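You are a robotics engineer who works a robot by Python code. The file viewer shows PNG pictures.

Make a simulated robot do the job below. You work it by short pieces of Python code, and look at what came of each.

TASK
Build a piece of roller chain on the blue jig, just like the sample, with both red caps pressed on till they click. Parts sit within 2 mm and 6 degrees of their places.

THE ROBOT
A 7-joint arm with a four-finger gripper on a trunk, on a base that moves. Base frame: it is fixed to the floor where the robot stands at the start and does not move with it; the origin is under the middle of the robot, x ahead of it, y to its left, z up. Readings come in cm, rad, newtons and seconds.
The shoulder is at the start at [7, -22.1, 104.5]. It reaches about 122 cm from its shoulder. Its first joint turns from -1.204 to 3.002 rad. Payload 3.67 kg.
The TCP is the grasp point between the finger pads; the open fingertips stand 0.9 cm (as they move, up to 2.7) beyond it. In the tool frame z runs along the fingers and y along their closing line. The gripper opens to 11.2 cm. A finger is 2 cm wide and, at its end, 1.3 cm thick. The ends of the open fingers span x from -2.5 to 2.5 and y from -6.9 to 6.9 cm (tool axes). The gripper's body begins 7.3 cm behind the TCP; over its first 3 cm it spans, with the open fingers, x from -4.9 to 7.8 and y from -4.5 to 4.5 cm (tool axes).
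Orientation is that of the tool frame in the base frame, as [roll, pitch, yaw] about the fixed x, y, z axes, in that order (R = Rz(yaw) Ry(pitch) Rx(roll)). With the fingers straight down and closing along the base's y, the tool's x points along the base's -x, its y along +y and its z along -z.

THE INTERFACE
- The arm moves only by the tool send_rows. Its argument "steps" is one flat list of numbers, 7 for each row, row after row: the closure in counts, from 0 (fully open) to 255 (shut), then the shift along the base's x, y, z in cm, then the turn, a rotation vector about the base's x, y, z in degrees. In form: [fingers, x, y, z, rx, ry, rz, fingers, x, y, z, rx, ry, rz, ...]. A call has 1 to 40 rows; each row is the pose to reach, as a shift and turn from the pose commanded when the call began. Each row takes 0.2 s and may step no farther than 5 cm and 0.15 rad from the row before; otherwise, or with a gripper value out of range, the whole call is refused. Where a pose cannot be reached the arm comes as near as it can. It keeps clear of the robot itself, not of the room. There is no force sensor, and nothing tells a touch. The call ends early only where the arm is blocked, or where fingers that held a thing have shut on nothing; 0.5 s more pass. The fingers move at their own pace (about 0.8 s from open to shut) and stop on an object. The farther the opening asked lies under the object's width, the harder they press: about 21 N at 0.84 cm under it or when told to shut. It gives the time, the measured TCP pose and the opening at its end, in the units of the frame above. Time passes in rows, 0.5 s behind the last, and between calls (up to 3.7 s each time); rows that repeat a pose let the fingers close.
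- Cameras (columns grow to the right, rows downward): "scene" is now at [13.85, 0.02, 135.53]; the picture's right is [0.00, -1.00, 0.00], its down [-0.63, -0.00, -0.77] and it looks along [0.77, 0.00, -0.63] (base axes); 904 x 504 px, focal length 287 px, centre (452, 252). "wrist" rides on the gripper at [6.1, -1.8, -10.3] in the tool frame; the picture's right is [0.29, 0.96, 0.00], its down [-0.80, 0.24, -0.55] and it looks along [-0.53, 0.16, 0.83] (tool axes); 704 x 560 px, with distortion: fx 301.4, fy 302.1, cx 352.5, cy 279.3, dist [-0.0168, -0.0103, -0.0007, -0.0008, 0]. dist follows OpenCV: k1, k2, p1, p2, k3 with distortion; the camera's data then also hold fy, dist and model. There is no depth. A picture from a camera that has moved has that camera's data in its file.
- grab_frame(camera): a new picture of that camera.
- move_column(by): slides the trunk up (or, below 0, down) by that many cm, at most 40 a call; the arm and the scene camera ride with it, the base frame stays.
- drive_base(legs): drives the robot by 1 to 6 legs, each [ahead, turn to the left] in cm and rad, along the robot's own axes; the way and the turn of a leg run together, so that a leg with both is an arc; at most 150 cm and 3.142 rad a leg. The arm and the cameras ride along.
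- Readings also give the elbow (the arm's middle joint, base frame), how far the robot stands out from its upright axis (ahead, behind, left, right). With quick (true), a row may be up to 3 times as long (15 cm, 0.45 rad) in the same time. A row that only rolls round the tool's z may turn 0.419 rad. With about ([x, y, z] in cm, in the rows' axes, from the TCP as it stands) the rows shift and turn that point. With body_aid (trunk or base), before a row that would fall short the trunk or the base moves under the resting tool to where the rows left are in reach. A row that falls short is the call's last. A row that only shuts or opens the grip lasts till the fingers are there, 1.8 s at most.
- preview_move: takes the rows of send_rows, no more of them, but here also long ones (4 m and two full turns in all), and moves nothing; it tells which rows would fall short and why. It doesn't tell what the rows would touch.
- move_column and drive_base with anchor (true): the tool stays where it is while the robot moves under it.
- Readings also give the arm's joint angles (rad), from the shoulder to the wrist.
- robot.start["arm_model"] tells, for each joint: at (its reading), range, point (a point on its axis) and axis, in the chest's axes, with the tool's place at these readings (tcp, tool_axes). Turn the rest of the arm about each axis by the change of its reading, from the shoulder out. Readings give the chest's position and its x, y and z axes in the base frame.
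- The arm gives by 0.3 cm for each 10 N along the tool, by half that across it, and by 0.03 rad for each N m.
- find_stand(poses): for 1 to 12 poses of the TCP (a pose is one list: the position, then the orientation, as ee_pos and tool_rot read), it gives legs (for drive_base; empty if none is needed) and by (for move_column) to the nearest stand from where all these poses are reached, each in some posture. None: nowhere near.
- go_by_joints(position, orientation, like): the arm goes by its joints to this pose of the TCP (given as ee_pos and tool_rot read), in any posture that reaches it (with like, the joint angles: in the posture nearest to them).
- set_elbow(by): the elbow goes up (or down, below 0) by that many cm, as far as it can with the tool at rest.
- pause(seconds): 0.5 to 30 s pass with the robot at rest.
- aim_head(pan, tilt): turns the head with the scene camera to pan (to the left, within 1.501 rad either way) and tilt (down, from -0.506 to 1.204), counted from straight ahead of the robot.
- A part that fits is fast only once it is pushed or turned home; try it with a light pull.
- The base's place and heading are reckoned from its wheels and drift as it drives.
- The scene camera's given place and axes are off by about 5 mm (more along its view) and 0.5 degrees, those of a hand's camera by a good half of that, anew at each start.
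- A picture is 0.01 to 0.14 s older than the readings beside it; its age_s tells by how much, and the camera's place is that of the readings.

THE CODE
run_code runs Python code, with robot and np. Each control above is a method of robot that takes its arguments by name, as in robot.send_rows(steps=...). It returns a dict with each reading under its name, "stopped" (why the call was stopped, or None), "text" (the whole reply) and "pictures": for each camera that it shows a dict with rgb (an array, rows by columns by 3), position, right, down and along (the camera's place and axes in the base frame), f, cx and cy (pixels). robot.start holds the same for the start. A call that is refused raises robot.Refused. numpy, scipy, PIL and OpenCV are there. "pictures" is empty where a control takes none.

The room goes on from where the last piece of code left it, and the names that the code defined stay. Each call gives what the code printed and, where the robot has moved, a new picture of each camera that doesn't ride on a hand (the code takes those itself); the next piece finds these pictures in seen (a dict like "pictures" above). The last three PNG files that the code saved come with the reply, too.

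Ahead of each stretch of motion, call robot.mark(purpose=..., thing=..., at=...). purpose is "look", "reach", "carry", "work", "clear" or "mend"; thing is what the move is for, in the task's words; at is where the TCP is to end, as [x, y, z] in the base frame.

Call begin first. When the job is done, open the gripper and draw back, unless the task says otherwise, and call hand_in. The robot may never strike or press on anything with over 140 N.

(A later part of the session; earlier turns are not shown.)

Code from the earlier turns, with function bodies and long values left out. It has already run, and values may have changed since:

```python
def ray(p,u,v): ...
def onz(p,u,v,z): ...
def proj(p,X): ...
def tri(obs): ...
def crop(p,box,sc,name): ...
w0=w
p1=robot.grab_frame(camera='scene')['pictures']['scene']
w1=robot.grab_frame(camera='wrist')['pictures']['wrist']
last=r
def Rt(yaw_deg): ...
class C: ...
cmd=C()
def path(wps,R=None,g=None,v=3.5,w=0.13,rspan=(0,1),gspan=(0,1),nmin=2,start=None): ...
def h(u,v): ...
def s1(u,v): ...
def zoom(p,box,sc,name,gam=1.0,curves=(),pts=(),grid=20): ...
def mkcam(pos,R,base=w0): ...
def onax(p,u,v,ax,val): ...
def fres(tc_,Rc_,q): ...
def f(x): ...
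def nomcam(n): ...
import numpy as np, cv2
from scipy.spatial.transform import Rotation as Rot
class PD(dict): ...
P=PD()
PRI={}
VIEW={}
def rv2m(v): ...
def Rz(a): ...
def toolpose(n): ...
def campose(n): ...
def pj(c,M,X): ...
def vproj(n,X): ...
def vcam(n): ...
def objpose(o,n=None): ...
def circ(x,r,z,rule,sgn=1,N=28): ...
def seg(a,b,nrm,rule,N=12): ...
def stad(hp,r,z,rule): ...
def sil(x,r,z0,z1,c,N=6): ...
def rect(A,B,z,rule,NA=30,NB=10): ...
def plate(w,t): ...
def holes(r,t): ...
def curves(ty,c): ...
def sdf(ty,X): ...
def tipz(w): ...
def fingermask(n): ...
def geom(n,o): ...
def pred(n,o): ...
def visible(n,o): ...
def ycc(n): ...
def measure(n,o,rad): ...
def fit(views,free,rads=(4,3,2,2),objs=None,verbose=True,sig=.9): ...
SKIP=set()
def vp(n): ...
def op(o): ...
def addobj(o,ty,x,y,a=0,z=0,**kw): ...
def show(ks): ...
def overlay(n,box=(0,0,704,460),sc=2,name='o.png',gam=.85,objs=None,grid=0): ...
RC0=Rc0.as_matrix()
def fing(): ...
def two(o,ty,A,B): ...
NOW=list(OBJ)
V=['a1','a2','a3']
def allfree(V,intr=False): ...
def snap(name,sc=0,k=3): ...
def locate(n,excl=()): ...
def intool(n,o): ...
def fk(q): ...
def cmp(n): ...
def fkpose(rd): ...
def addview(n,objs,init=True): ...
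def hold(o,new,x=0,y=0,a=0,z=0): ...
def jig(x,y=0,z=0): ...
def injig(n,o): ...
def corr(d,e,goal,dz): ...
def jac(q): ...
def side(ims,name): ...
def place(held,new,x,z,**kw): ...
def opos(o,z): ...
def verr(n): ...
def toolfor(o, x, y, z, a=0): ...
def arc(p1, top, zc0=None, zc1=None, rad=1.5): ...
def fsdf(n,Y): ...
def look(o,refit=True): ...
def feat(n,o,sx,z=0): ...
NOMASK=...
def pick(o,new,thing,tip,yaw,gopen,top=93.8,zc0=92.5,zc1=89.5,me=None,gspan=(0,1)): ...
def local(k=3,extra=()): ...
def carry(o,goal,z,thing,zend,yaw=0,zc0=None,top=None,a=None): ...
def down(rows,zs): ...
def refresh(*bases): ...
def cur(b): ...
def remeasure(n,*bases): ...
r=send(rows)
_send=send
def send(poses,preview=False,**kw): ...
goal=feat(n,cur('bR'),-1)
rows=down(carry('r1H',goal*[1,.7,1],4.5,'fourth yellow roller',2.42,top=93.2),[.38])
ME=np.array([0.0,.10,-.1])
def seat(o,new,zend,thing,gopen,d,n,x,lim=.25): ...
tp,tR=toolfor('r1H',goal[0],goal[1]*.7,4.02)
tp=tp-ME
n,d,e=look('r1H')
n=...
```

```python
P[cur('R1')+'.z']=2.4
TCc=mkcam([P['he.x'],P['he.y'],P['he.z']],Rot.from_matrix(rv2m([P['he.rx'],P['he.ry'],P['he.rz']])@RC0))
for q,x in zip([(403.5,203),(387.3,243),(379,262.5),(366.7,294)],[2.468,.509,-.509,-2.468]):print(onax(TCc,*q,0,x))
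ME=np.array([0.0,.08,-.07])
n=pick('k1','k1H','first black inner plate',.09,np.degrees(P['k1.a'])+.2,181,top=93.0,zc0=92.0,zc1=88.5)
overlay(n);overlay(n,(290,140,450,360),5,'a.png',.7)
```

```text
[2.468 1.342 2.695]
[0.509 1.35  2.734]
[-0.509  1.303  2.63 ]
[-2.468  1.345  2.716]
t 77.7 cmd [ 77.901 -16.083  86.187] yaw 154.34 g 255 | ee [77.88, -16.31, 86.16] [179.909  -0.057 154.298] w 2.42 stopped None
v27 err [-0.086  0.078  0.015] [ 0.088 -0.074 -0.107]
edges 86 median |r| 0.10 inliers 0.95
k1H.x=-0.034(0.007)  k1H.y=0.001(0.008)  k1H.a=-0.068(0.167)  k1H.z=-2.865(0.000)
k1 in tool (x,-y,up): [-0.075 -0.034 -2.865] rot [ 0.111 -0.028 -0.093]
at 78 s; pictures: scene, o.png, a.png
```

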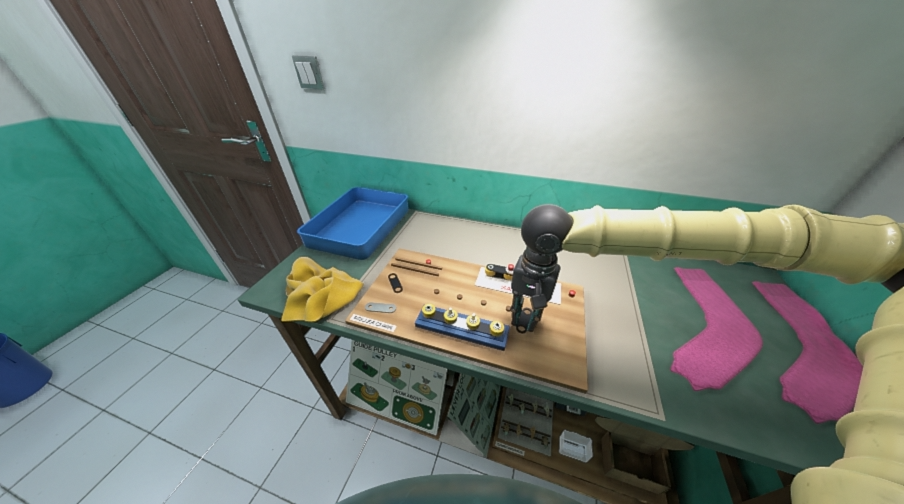

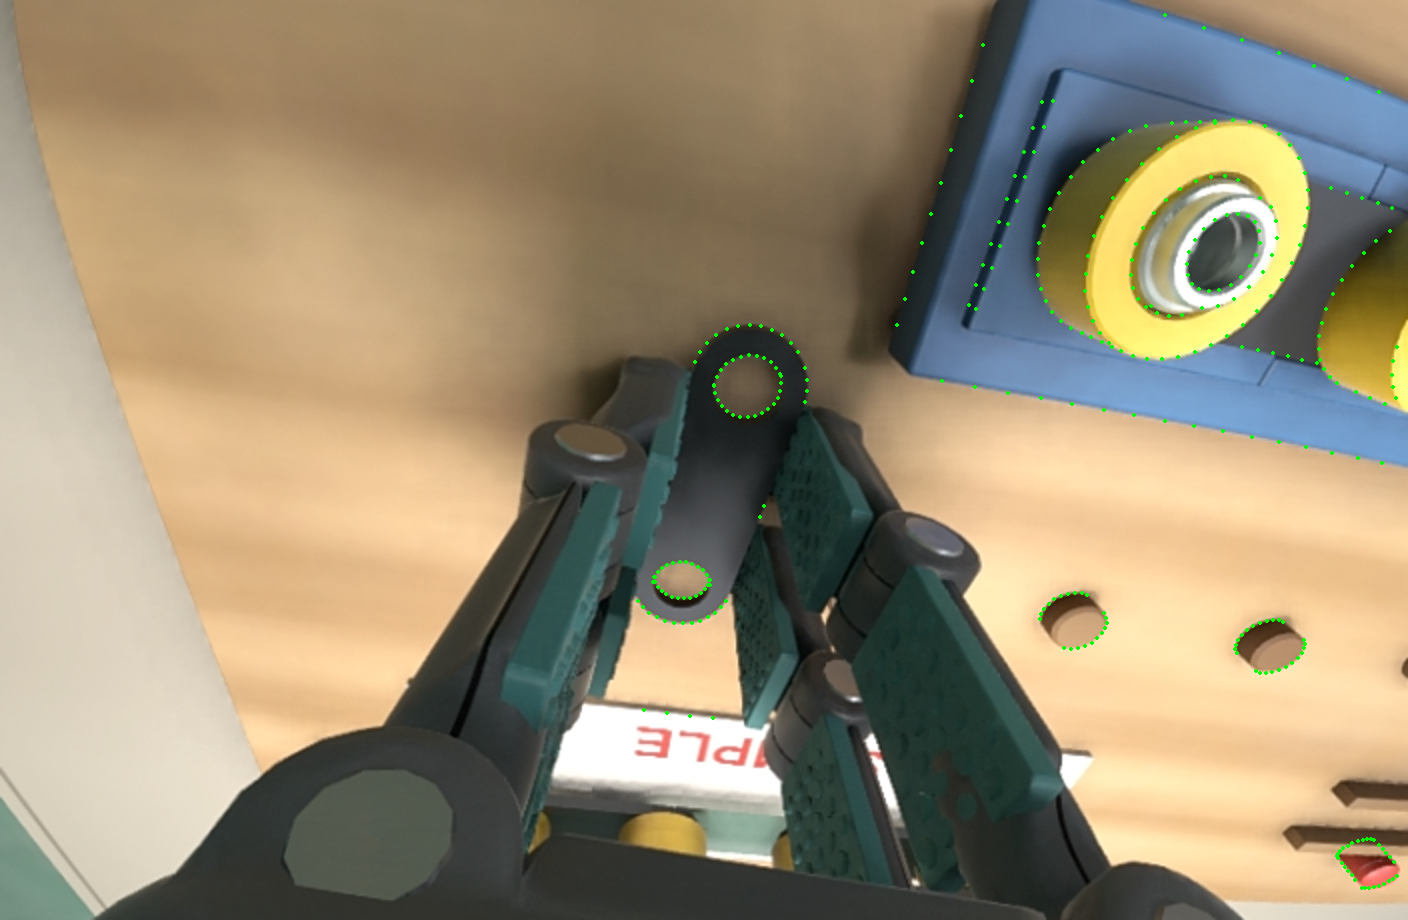

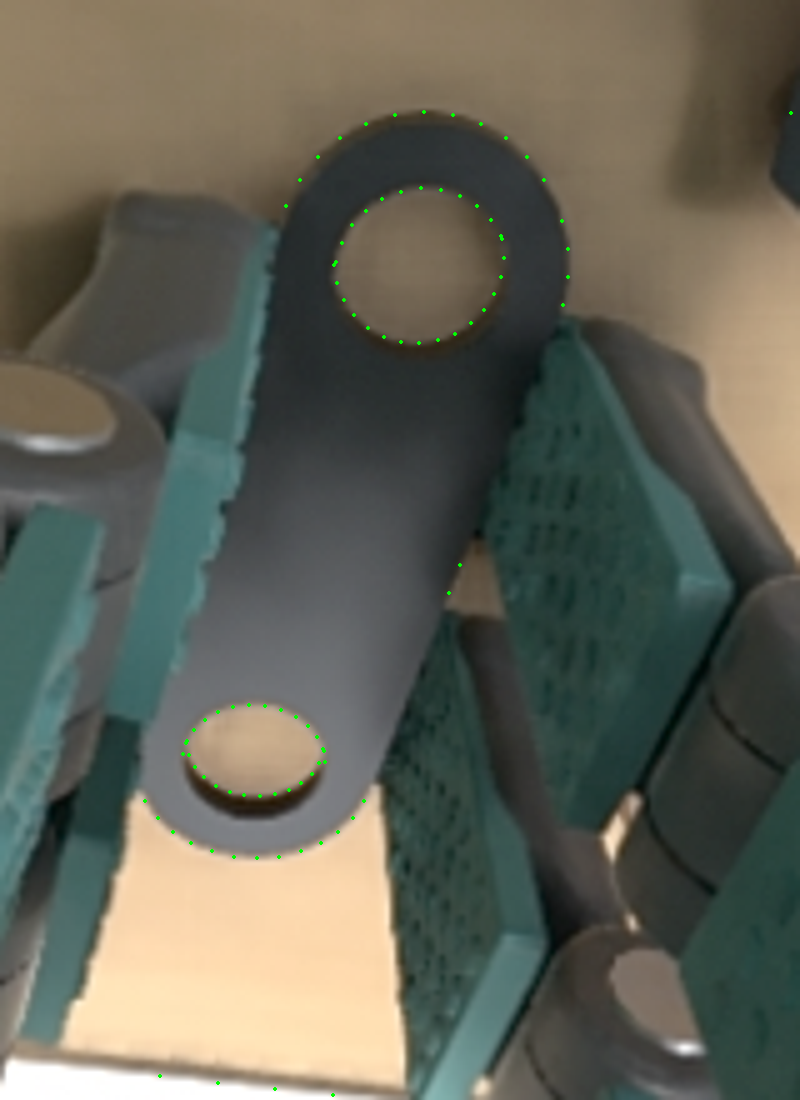

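```python
SKIP.add((n,'card'));fit([n],vp(n),objs=[o for o in NOW if o!='k1H'],rads=(3,2));show(vp(n));intool(n,'k1')
P['k1H.z']=P['z0']-toolpose(n)[0][2];PRI['k1H.z']=(P['k1H.z'],.04);fit([n],op('k1H')+['k1H.z'],objs=['k1H']);show(op('k1H')+['k1H.z'])
goal,ge=injig(n,cur('bR'))
ME=np.array([0.0,.065,-.06])
rows=carry('k1H',goal,4.55,'first black inner plate',3.9,yaw=ge[2]+.15,top=93.2)
send(rows);n,d,e=look('k1H');print(d-goal,e-ge);overlay(n);overlay(n,(290,140,450,360),5,'a.png',.7,objs=['k1H'])
```

```text
edges 238 median |r| 0.30 inliers 0.88
v27.x=-0.086(0.007)  v27.y=0.078(0.008)  v27.z=0.012(0.014)  v27.rx=0.098(0.056)  v27.ry=-0.069(0.049)  v27.rz=-0.110(0.042)
k1 in tool (x,-y,up): [-0.076 -0.033 -2.862] rot [ 0.118 -0.019 -0.09 ]
edges 86 median |r| 0.10 inliers 0.95
k1H.x=-0.033(0.011)  k1H.y=0.001(0.008)  k1H.a=-0.069(0.167)  k1H.z=-2.864(0.022)
bR_21 in jig: [-5.065  0.043  2.   ] rot [0.   0.   0.25]
t 82.3 cmd [74.223 -6.579 90.811] yaw 72.37 g 255 | ee [74.19, -6.75, 91.0] [179.794  -0.115  71.849] w 2.42 stopped None
v28 err [-0.031 -0.008  0.043] [-0.053 -0.229 -0.448]
  in grip now [-0.032 -0.003 -0.038] was [-0.033  0.001 -0.069]
k1H in jig: [-5.143  0.038  4.653] rot [-0.234 -0.02  -0.047]
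[-0.078 -0.004  2.653] [-0.234 -0.02  -0.298]
at 82 s; pictures: scene, o.png, a.png
```

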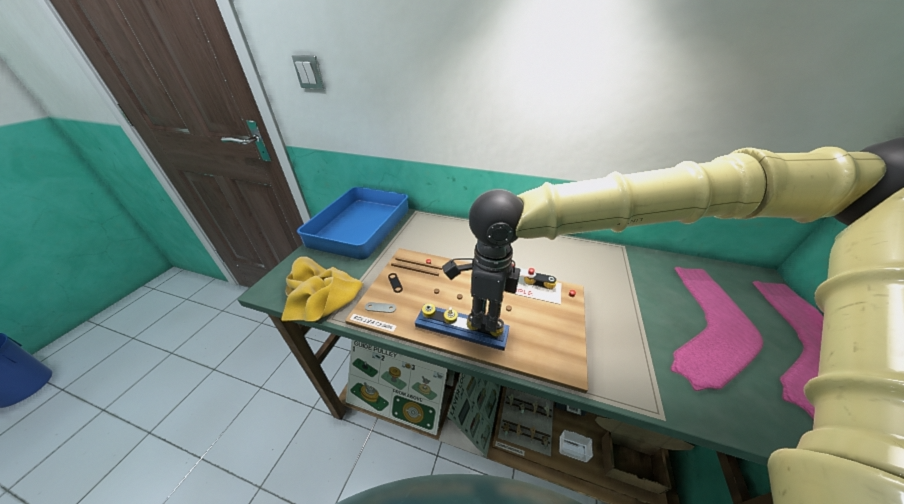

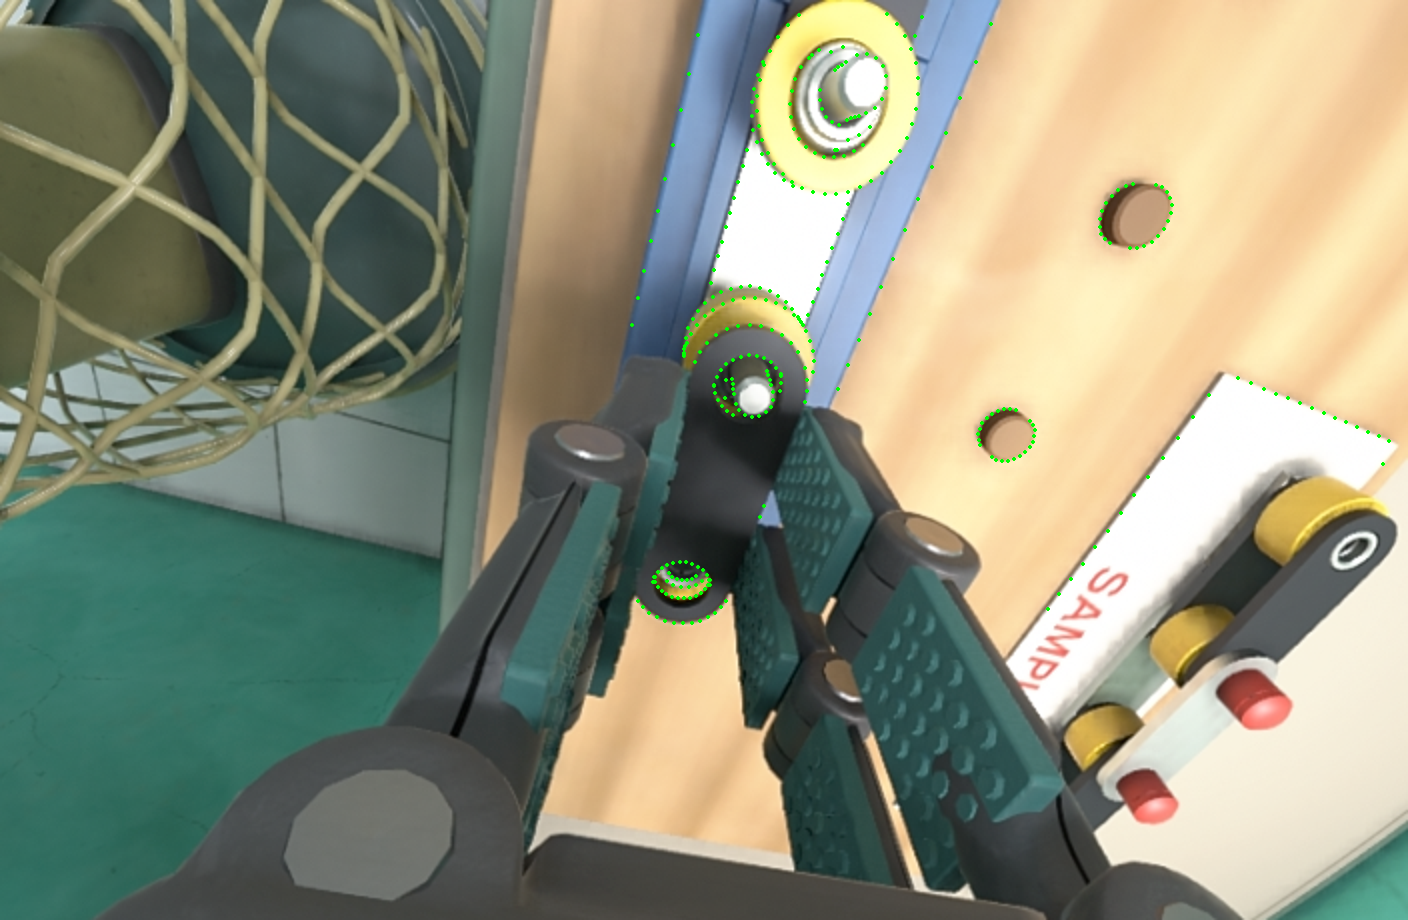

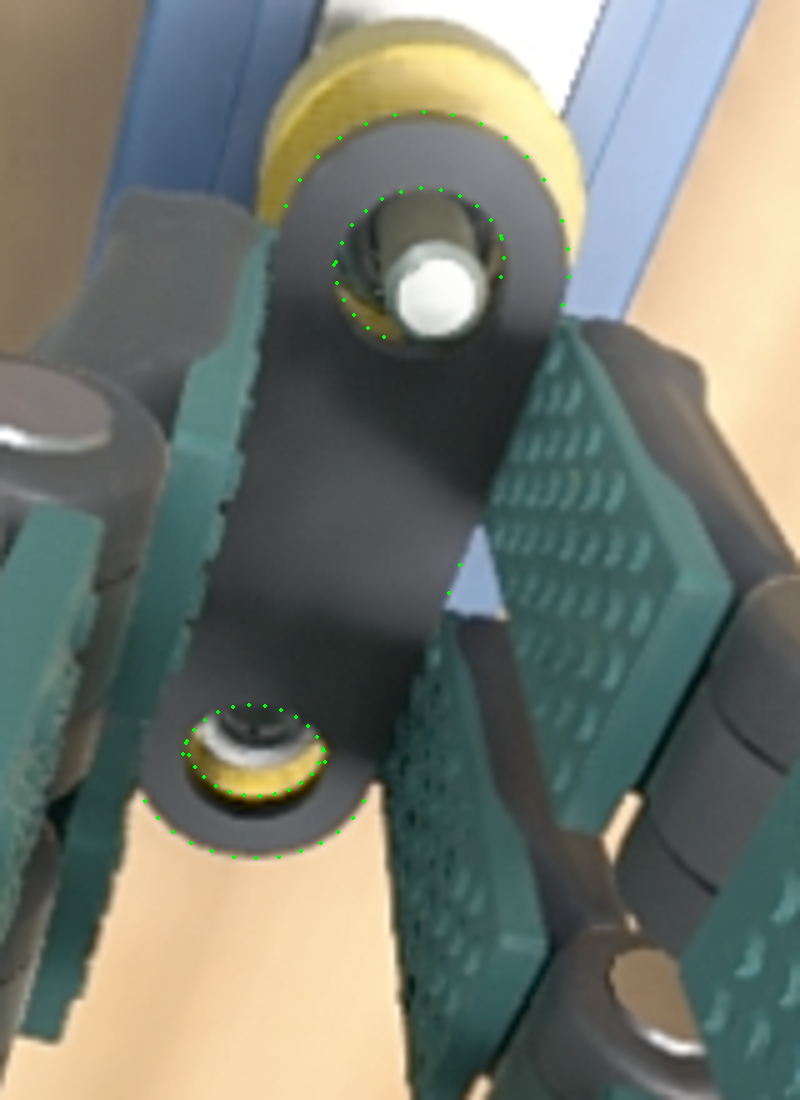

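```python
ME=np.array([-.005,.035,-.04])
tp,tR=toolfor('k1H',goal[0],goal[1],4.42,ge[2]+.35);tp=tp-ME
send(down([(255,tp,tR)],[.17,.34,.5]));n,d,e=look('k1H');print(d-goal,e-ge);V.remove(n)
overlay(n,(290,140,450,360),5,'a.png',.7,objs=['k1H'])
```

```text
t 83.3 cmd [74.228 -6.549 90.161] yaw 72.57 g 255 | ee [74.17, -6.72, 90.18] [179.909  -0.172  72.536] w 2.42 stopped None
v29 err [-0.028  0.023  0.02 ] [-0.024 -0.207 -0.093]
  in grip now [-0.042 -0.01  -0.102] was [-0.033  0.001 -0.069]
k1H in jig: [-5.081  0.051  3.98 ] rot [-0.204 -0.04   0.507]
[-0.016  0.008  1.98 ] [-0.204 -0.04   0.257]
at 83 s; pictures: scene, a.png
```

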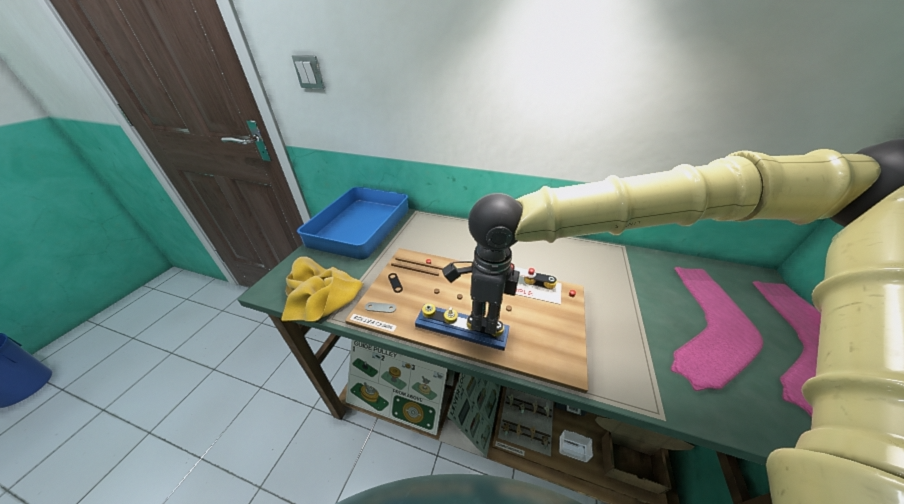

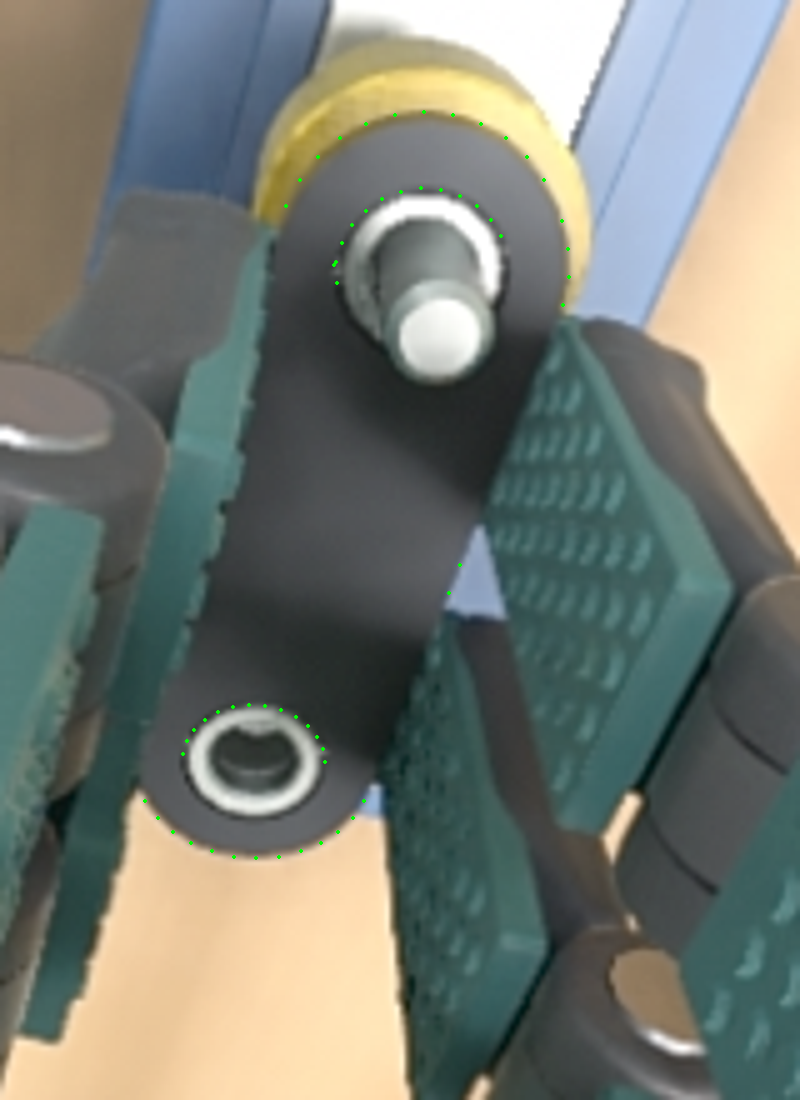

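```python
print('tray corner',tri([(p1,365,249),(w1,232,343)]),tri([(p1,299,230),(w1,360,373)]))
robot.mark(purpose='clear',thing='first black inner plate',at=list(cmd.p+[0,0,3]))
send([(181,cmd.p,cmd.R)])
place('k1H','KR',-5.07,3.95,more=['KR.z']);PRI['KR.z']=(3.95,.1)
n=look(None);NOMASK.add((n,'KR'));fit([n],vp(n)+op('KR')+['KR.z']);injig(n,'KR');overlay(n,name='a.png')
ya=np.degrees(P['k2.a'])+180;P['k2.a']=np.radians(ya);print(ya)
ME=np.array([-.02,.04,-.01])
n=pick('k2','k2H','second black inner plate',.09,ya+.15,181,top=93.6,zc0=92.5,zc1=88.5)
overlay(n)
```

```text
tray corner (array([98.072, 22.207, 91.23 ]), [3.068, 3.068]) (array([110.801,  47.018,  84.977]), [0.257, 0.257])
t 83.9 cmd [74.228 -6.549 90.161] yaw 72.57 g 181 | ee [74.18, -6.76, 90.16] [179.909  -0.172  72.536] w 3.25 stopped None
v30 err [-0.01  -0.022 -0.012] [ 0.105 -0.103 -0.117]
edges 401 median |r| 0.34 inliers 0.75
KR in jig: [-5.084  0.066  3.963] rot [0.    0.    0.279]
24.489171330137168
t 88.0 cmd [89.903 14.953 86.127] yaw 24.64 g 255 | ee [89.9, 14.86, 86.19] [-179.966    0.      24.408] w 2.4 stopped None
v31 err [-0.074  0.026  0.07 ] [-0.015  0.066 -0.313]
edges 75 median |r| 0.14 inliers 0.95
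k2H.x=0.083(0.008)  k2H.y=-0.008(0.009)  k2H.a=-0.062(0.199)  k2H.z=-2.860(0.000)
k2 in tool (x,-y,up): [ 0.058 -0.01  -2.86 ] rot [-0.014 -0.067  0.163]
at 88 s; pictures: scene, a.png, o.png
```

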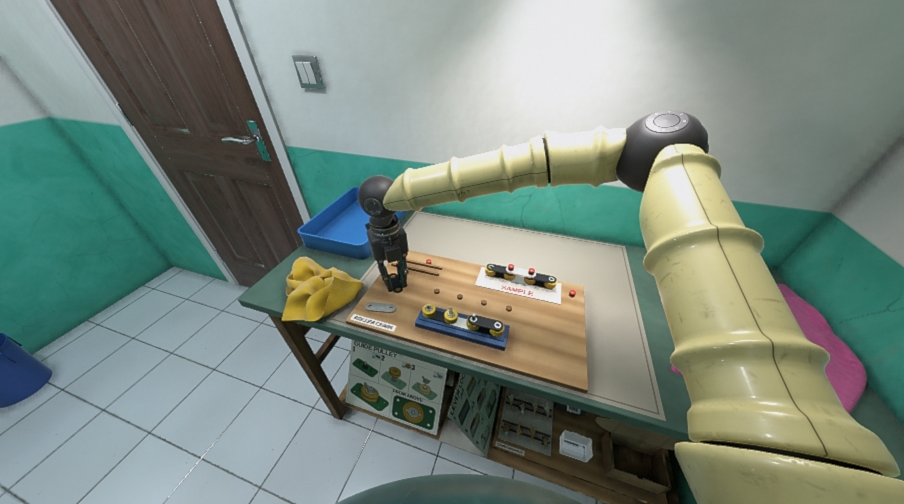

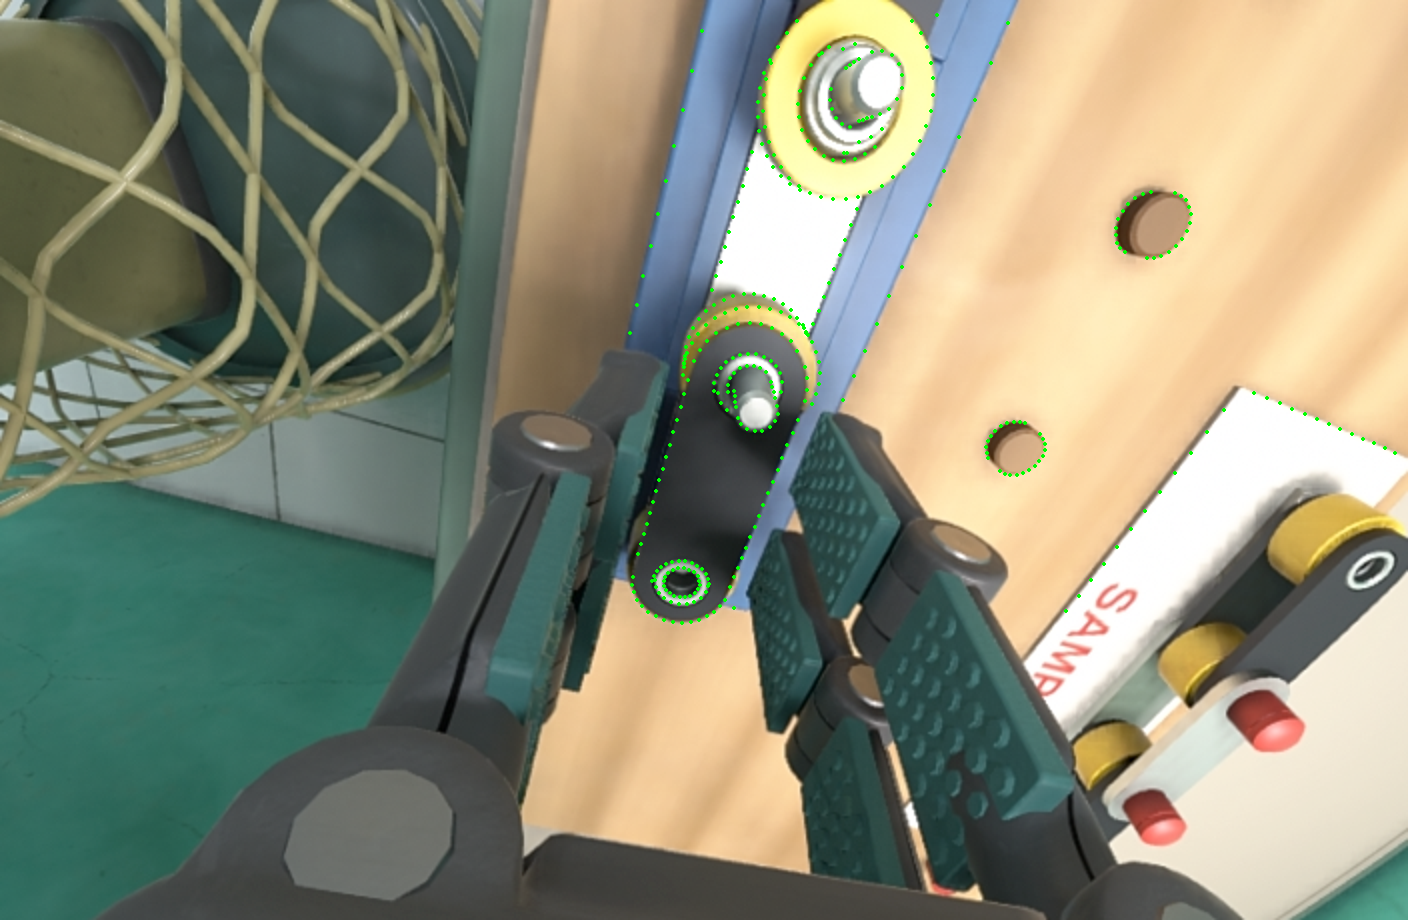

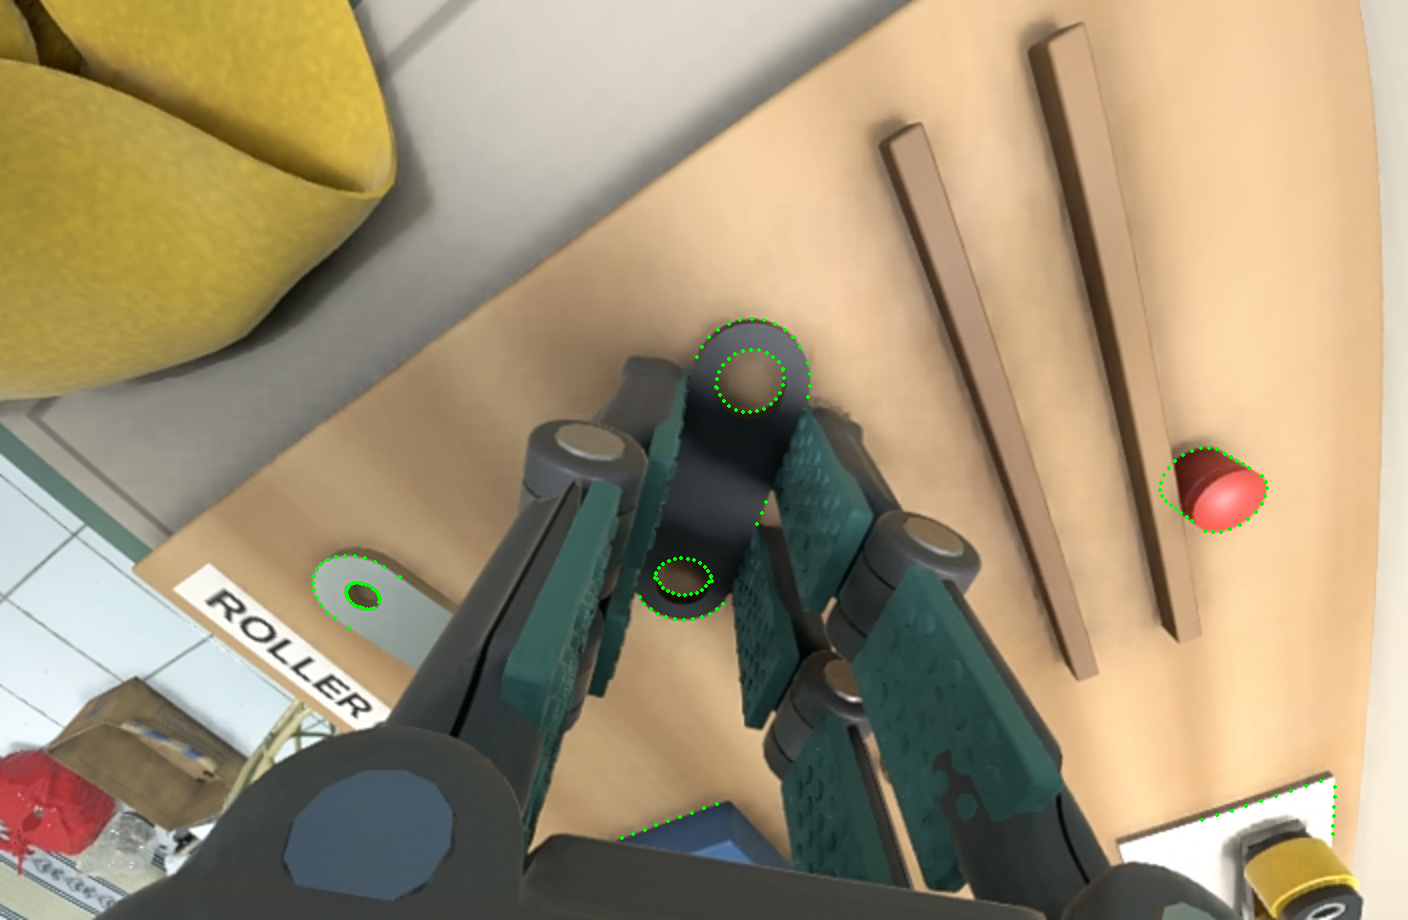

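```python
PRI['k2H.z']=(P['k2H.z'],.04);fit([n],op('k2H')+['k2H.z'],objs=['k2H']);show(op('k2H')+['k2H.z'])
goal=np.array([5.025,-.02,2]);ge=np.array([0,0,-.42])
ME=np.array([-.025,.03,-.01])
rows=carry('k2H',goal,4.55,'second black inner plate',3.95,yaw=ge[2]+.2,top=93.2)
send(rows);n,d,e=look('k2H');print(d-goal,e-ge);overlay(n);overlay(n,(290,140,450,360),5,'a.png',.7)
```

```text
edges 75 median |r| 0.15 inliers 0.95
k2H.x=0.085(0.012)  k2H.y=-0.007(0.010)  k2H.a=-0.062(0.200)  k2H.z=-2.856(0.024)
t 90.9 cmd [77.397  2.918 90.753] yaw 71.74 g 255 | ee [77.25, 2.72, 90.75] [179.794   0.229  71.677] w 2.4 stopped None
v32 err [-0.072 -0.14  -0.013] [-0.294 -0.125 -0.164]
  in grip now [ 0.081 -0.002 -0.146] was [ 0.085 -0.007 -0.062]
k2H in jig: [ 4.836 -0.039  4.547] rot [-0.211  0.239 -0.384]
[-0.189 -0.019  2.547] [-0.211  0.239  0.036]
at 91 s; pictures: scene, o.png, a.png
```

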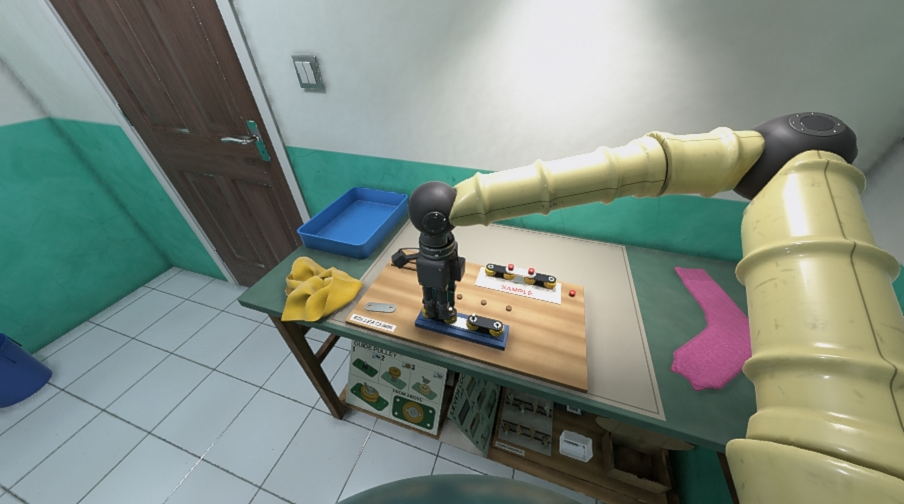

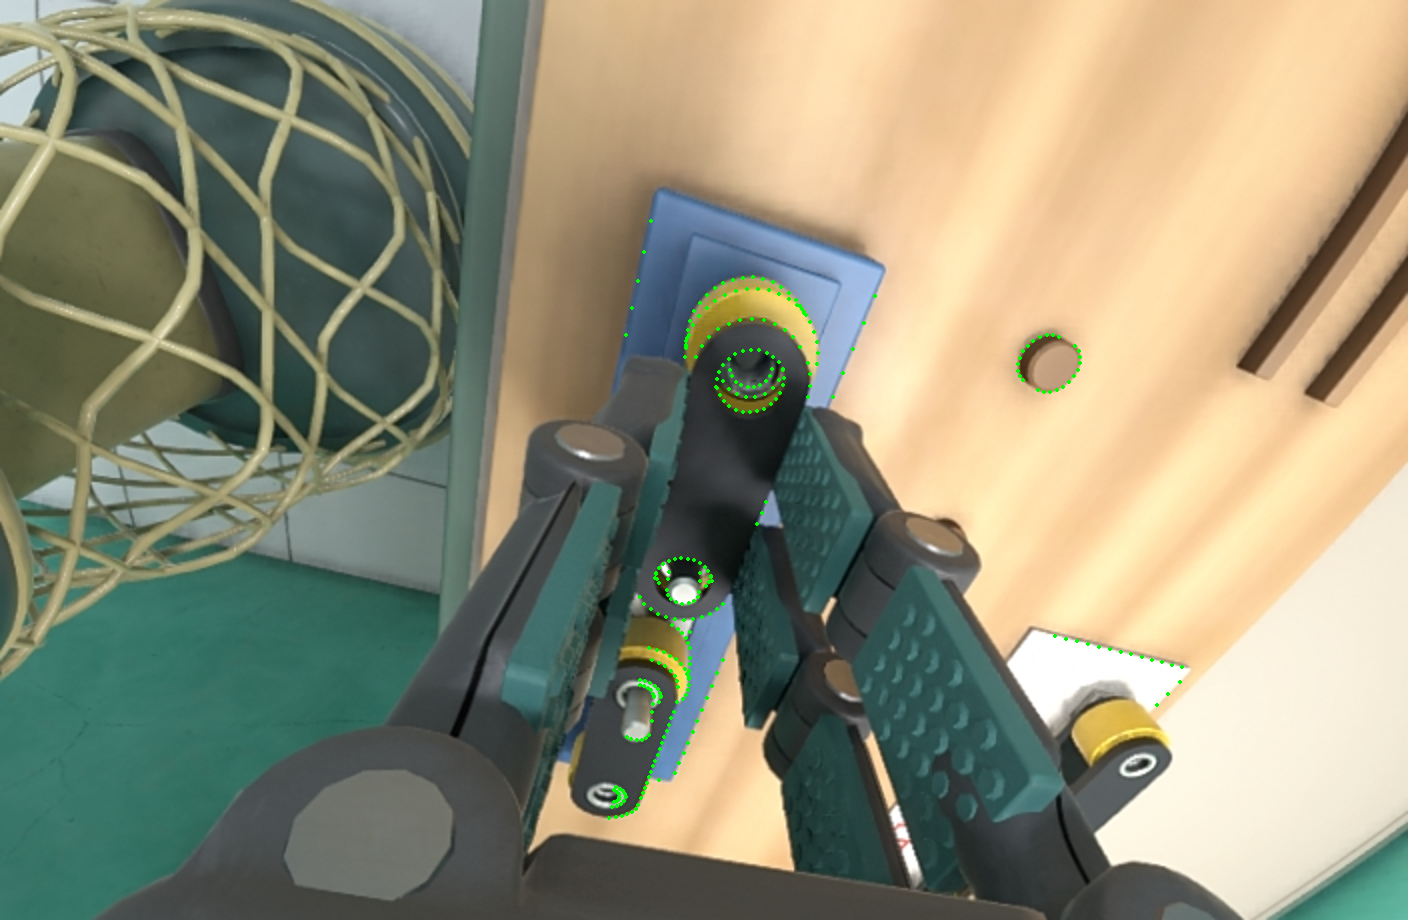

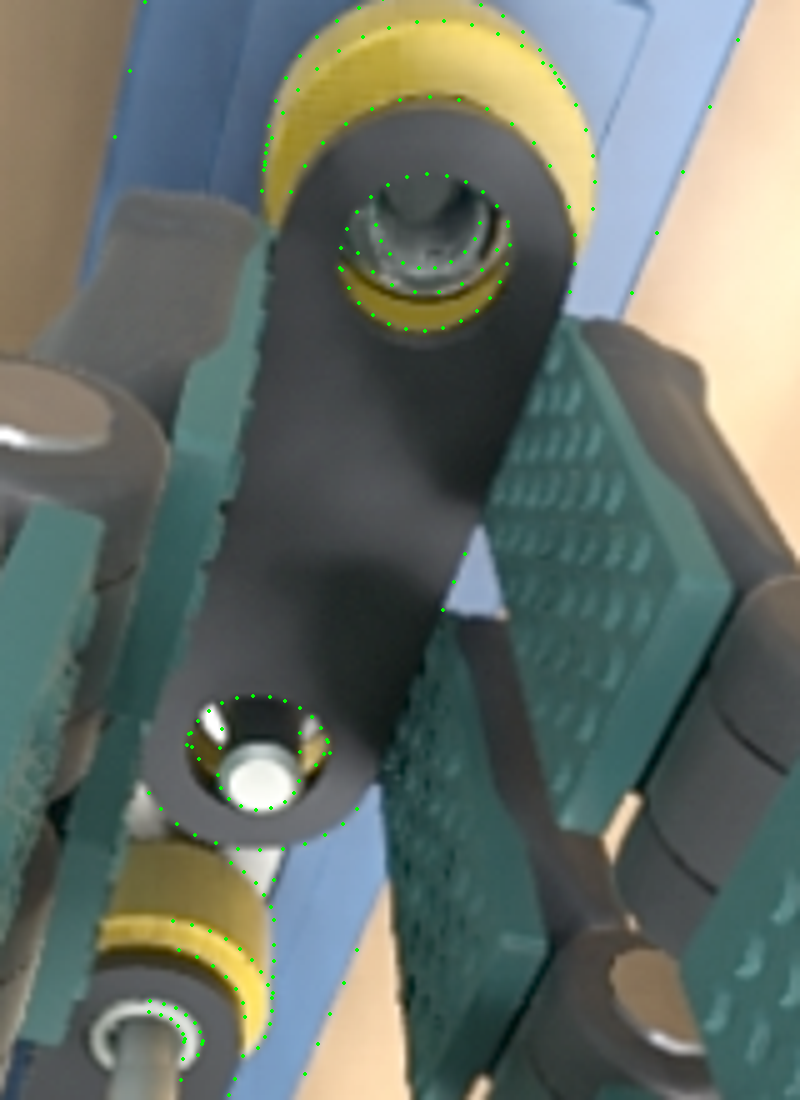

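```python
ME=np.array([-.04,-.055,-.01])
tp,tR=toolfor('k2H',goal[0],goal[1],4.45,ge[2]+.2);tp=tp-ME
send(down([(255,tp,tR)],[.17,.34,.5]));n,d,e=look('k2H');print(d-goal,e-ge);V.remove(n)
overlay(n,(290,140,450,360),5,'a.png',.7,objs=['k2H'])
```

```text
t 92.0 cmd [77.412  3.003 90.153] yaw 71.74 g 255 | ee [77.49, 2.92, 90.17] [179.737   0.229  71.677] w 2.4 stopped None
v33 err [-0.022 -0.009 -0.007] [-0.284 -0.203 -0.097]
  in grip now [ 0.058 -0.024 -0.084] was [ 0.085 -0.007 -0.062]
k2H in jig: [ 5.064 -0.037  3.953] rot [-0.282  0.205 -0.317]
[ 0.039 -0.017  1.953] [-0.282  0.205  0.103]
at 92 s; pictures: scene, a.png
```

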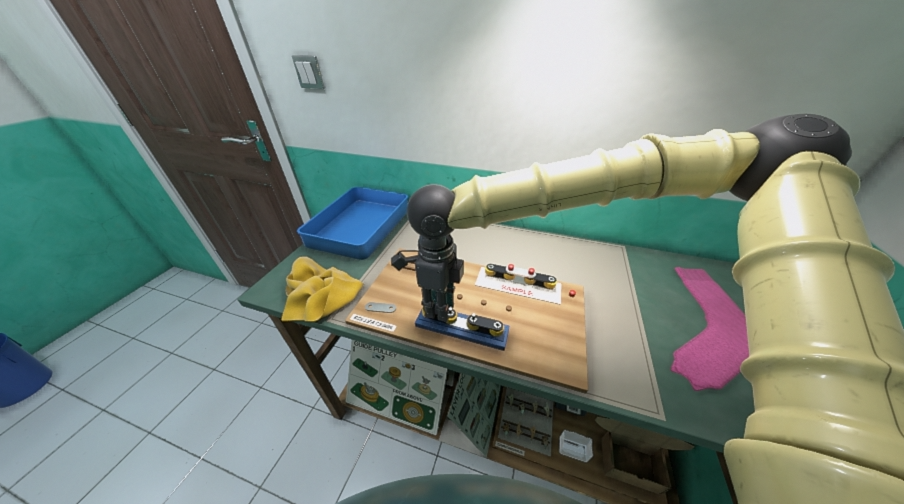

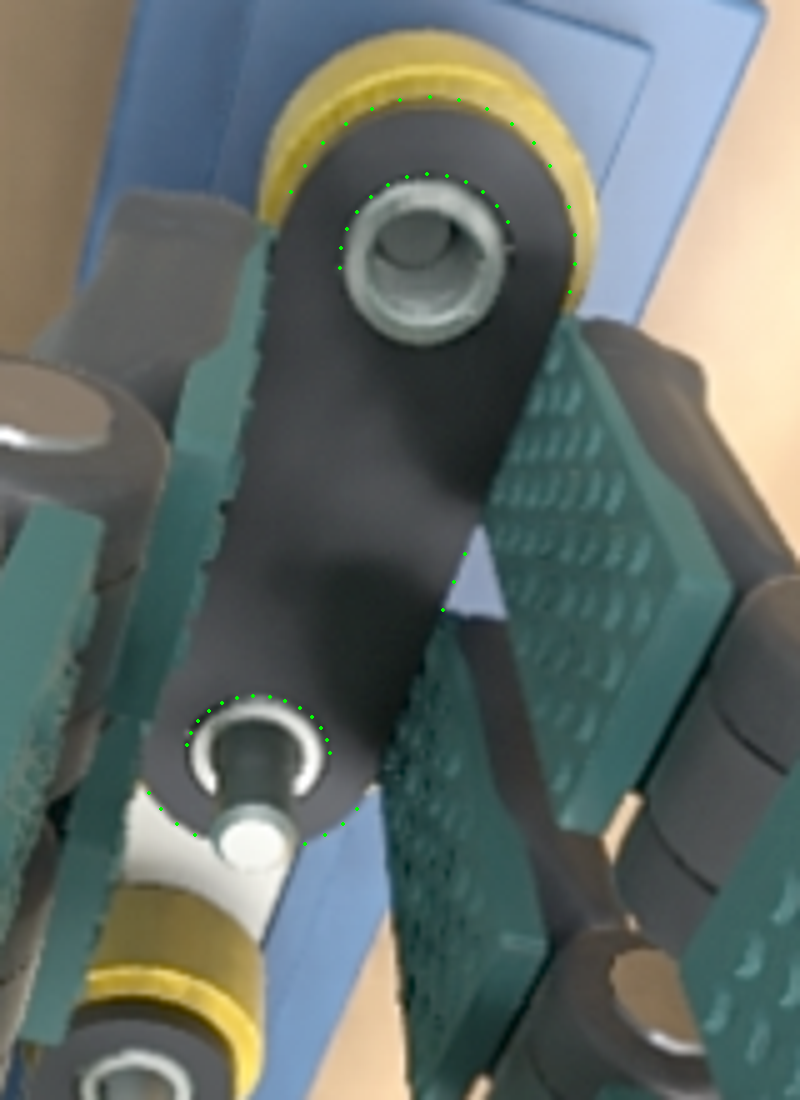

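```python
robot.mark(purpose='clear',thing='second black inner plate',at=list(cmd.p+[0,0,3]))
send([(181,cmd.p,cmd.R)])
place('k2H','KL',5.05,3.95,more=['KL.z']);PRI['KL.z']=(3.95,.1)
n=look(None);NOMASK.add((n,'KL'));fit([n],vp(n)+op('KL')+['KL.z']);injig(n,'KL');overlay(n,name='a.png')
print('cloth tip',tri([(vcam('v31'),196,92),(vcam('a1'),*h(940,505)),(p1,363,283)]))
print('cloth mid',tri([(vcam('a1'),*h(1110,525)),(w1,333,255),(w0,297,357)]))
fit([k for k in V if 'g' in VIEW[k]],op('g'),objs=['g'],rads=(2,2));show(op('g'))
```

```text
t 92.5 cmd [77.412  3.003 90.153] yaw 71.74 g 181 | ee [77.36, 2.78, 90.07] [179.737   0.115  71.677] w 3.27 stopped None
v34 err [-0.022 -0.023 -0.135] [-0.192 -0.285 -0.05 ]
edges 368 median |r| 0.29 inliers 0.85
KL in jig: [ 5.049 -0.016  3.986] rot [ 0.     0.    -0.606]
cloth tip (array([89.813, 23.628, 82.021]), [0.357, 1.062, 0.857])
cloth mid (array([88.061, 33.915, 82.28 ]), [1.081, 1.722, 0.706])
edges 245 median |r| 0.12 inliers 0.99
g.x=81.656(0.006)  g.y=17.213(0.005)  g.a=83.039(0.138)
at 93 s; pictures: scene, a.png
```

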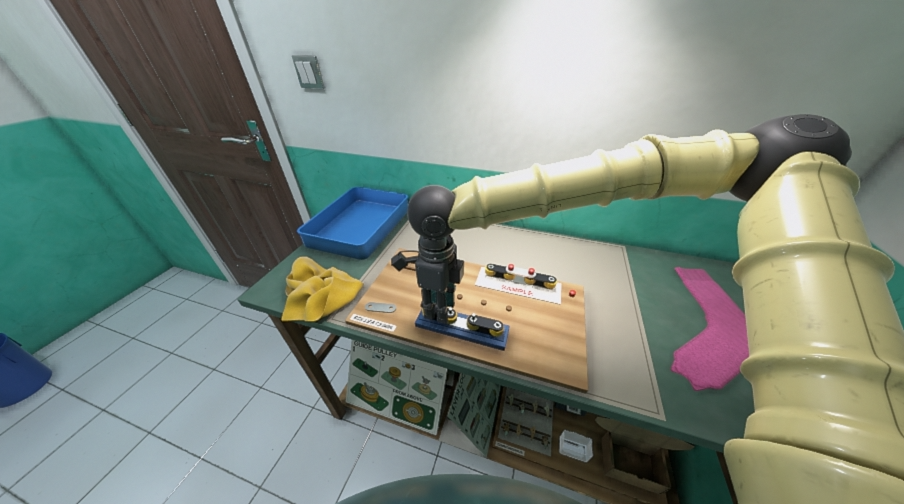

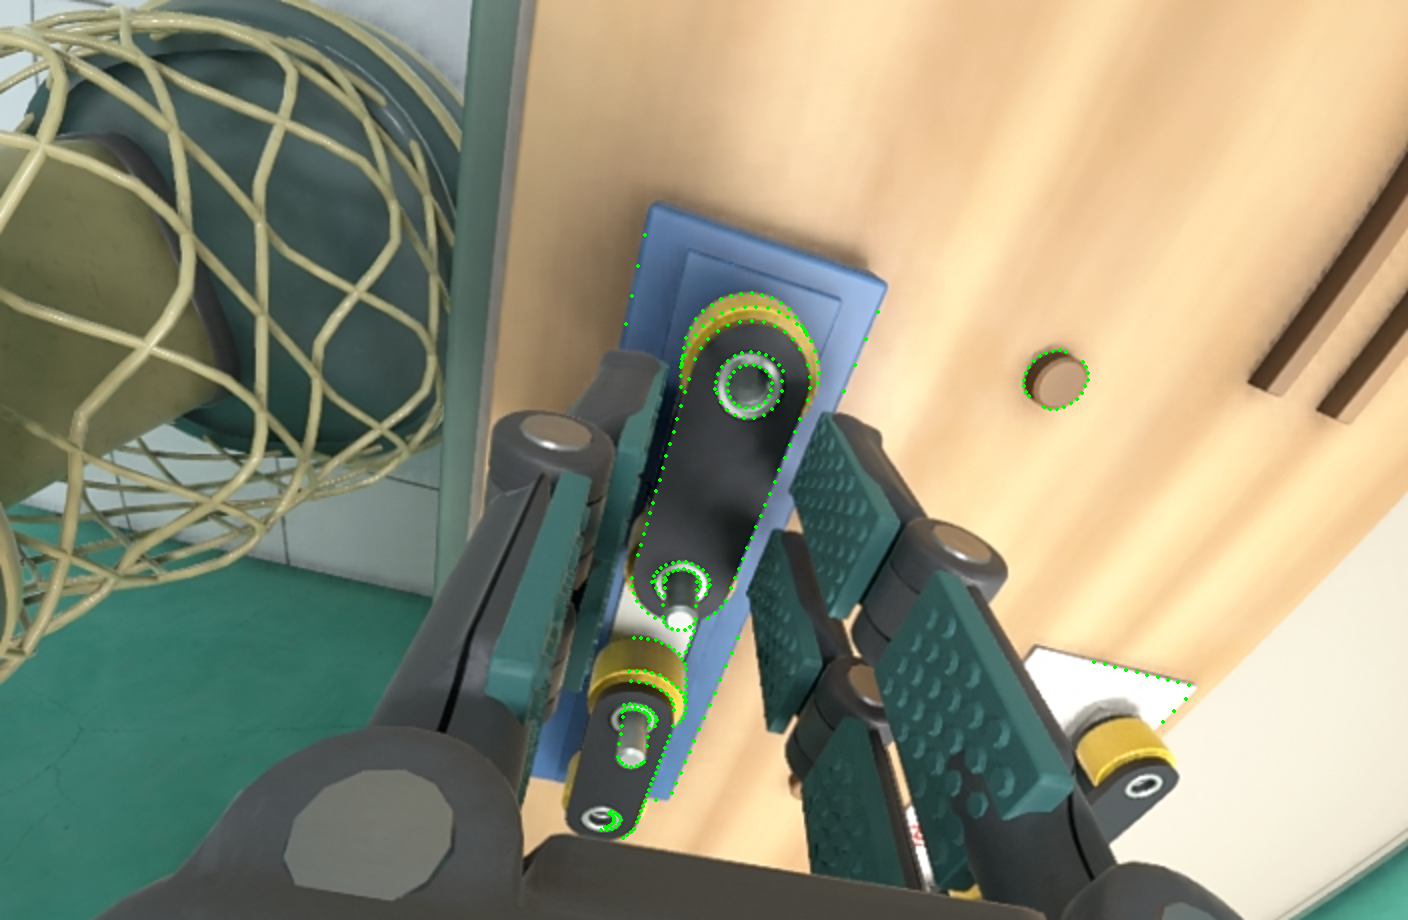

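```python
ME=np.array([-.04,-.02,-.02])
n=pick('g','gH','grey outer plate',.1,np.degrees(P['g.a'])+.15,181,top=93.2,zc0=92.3,zc1=88.5)
PRI['gH.z']=(P['gH.z'],.05);fit([n],op('gH')+['gH.z'],objs=['gH']);show(op('gH')+['gH.z']);overlay(n,name='b.png')
assert 2.3<last['gripper_width']<2.55
goal,ge=injig(n,cur('pinJ'))
ME=np.array([-.03,-.015,-.03])
rows=carry('gH',goal,5.88,'grey outer plate',4.37,yaw=ge[2]+.15,top=93.2)
send(rows);n,d,e=look('gH');print(d-goal,e-ge);overlay(n);overlay(n,(290,140,450,360),5,'a.png',.9)
```

```text
t 95.5 cmd [81.696 17.233 86.147] yaw 83.19 g 255 | ee [81.61, 17.03, 86.23] [-179.966    0.057   83.136] w 2.42 stopped None
v35 err [-0.07  -0.018  0.07 ] [ 0.009 -0.001 -0.084]
edges 86 median |r| 0.23 inliers 0.91
gH.x=-0.021(0.008)  gH.y=-0.002(0.008)  gH.a=-0.019(0.176)  gH.z=-2.880(0.000)
g in tool (x,-y,up): [ 0.001 -0.03  -2.88 ] rot [-0.     0.01  -0.066]
edges 86 median |r| 0.20 inliers 0.90
gH.x=-0.026(0.013)  gH.y=-0.003(0.009)  gH.a=-0.012(0.175)  gH.z=-2.890(0.025)
pinJ_22 in jig: [-0.012 -0.004  1.594] rot [0.    0.    0.345]
t 98.8 cmd [75.86  -1.716 92.137] yaw 72.41 g 255 | ee [75.86, -1.81, 92.2] [179.737   0.172  72.365] w 2.42 stopped None
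v36 err [-0.008  0.004 -0.03 ] [-0.138 -0.278 -0.027]
  in grip now [-0.013 -0.003  0.043] was [-0.026 -0.003 -0.012]
gH in jig: [ 0.011 -0.034  5.88 ] rot [-0.306  0.048  0.468]
[ 0.023 -0.03   4.286] [-0.306  0.048  0.123]
at 99 s; pictures: scene, b.png, o.png, a.png
```

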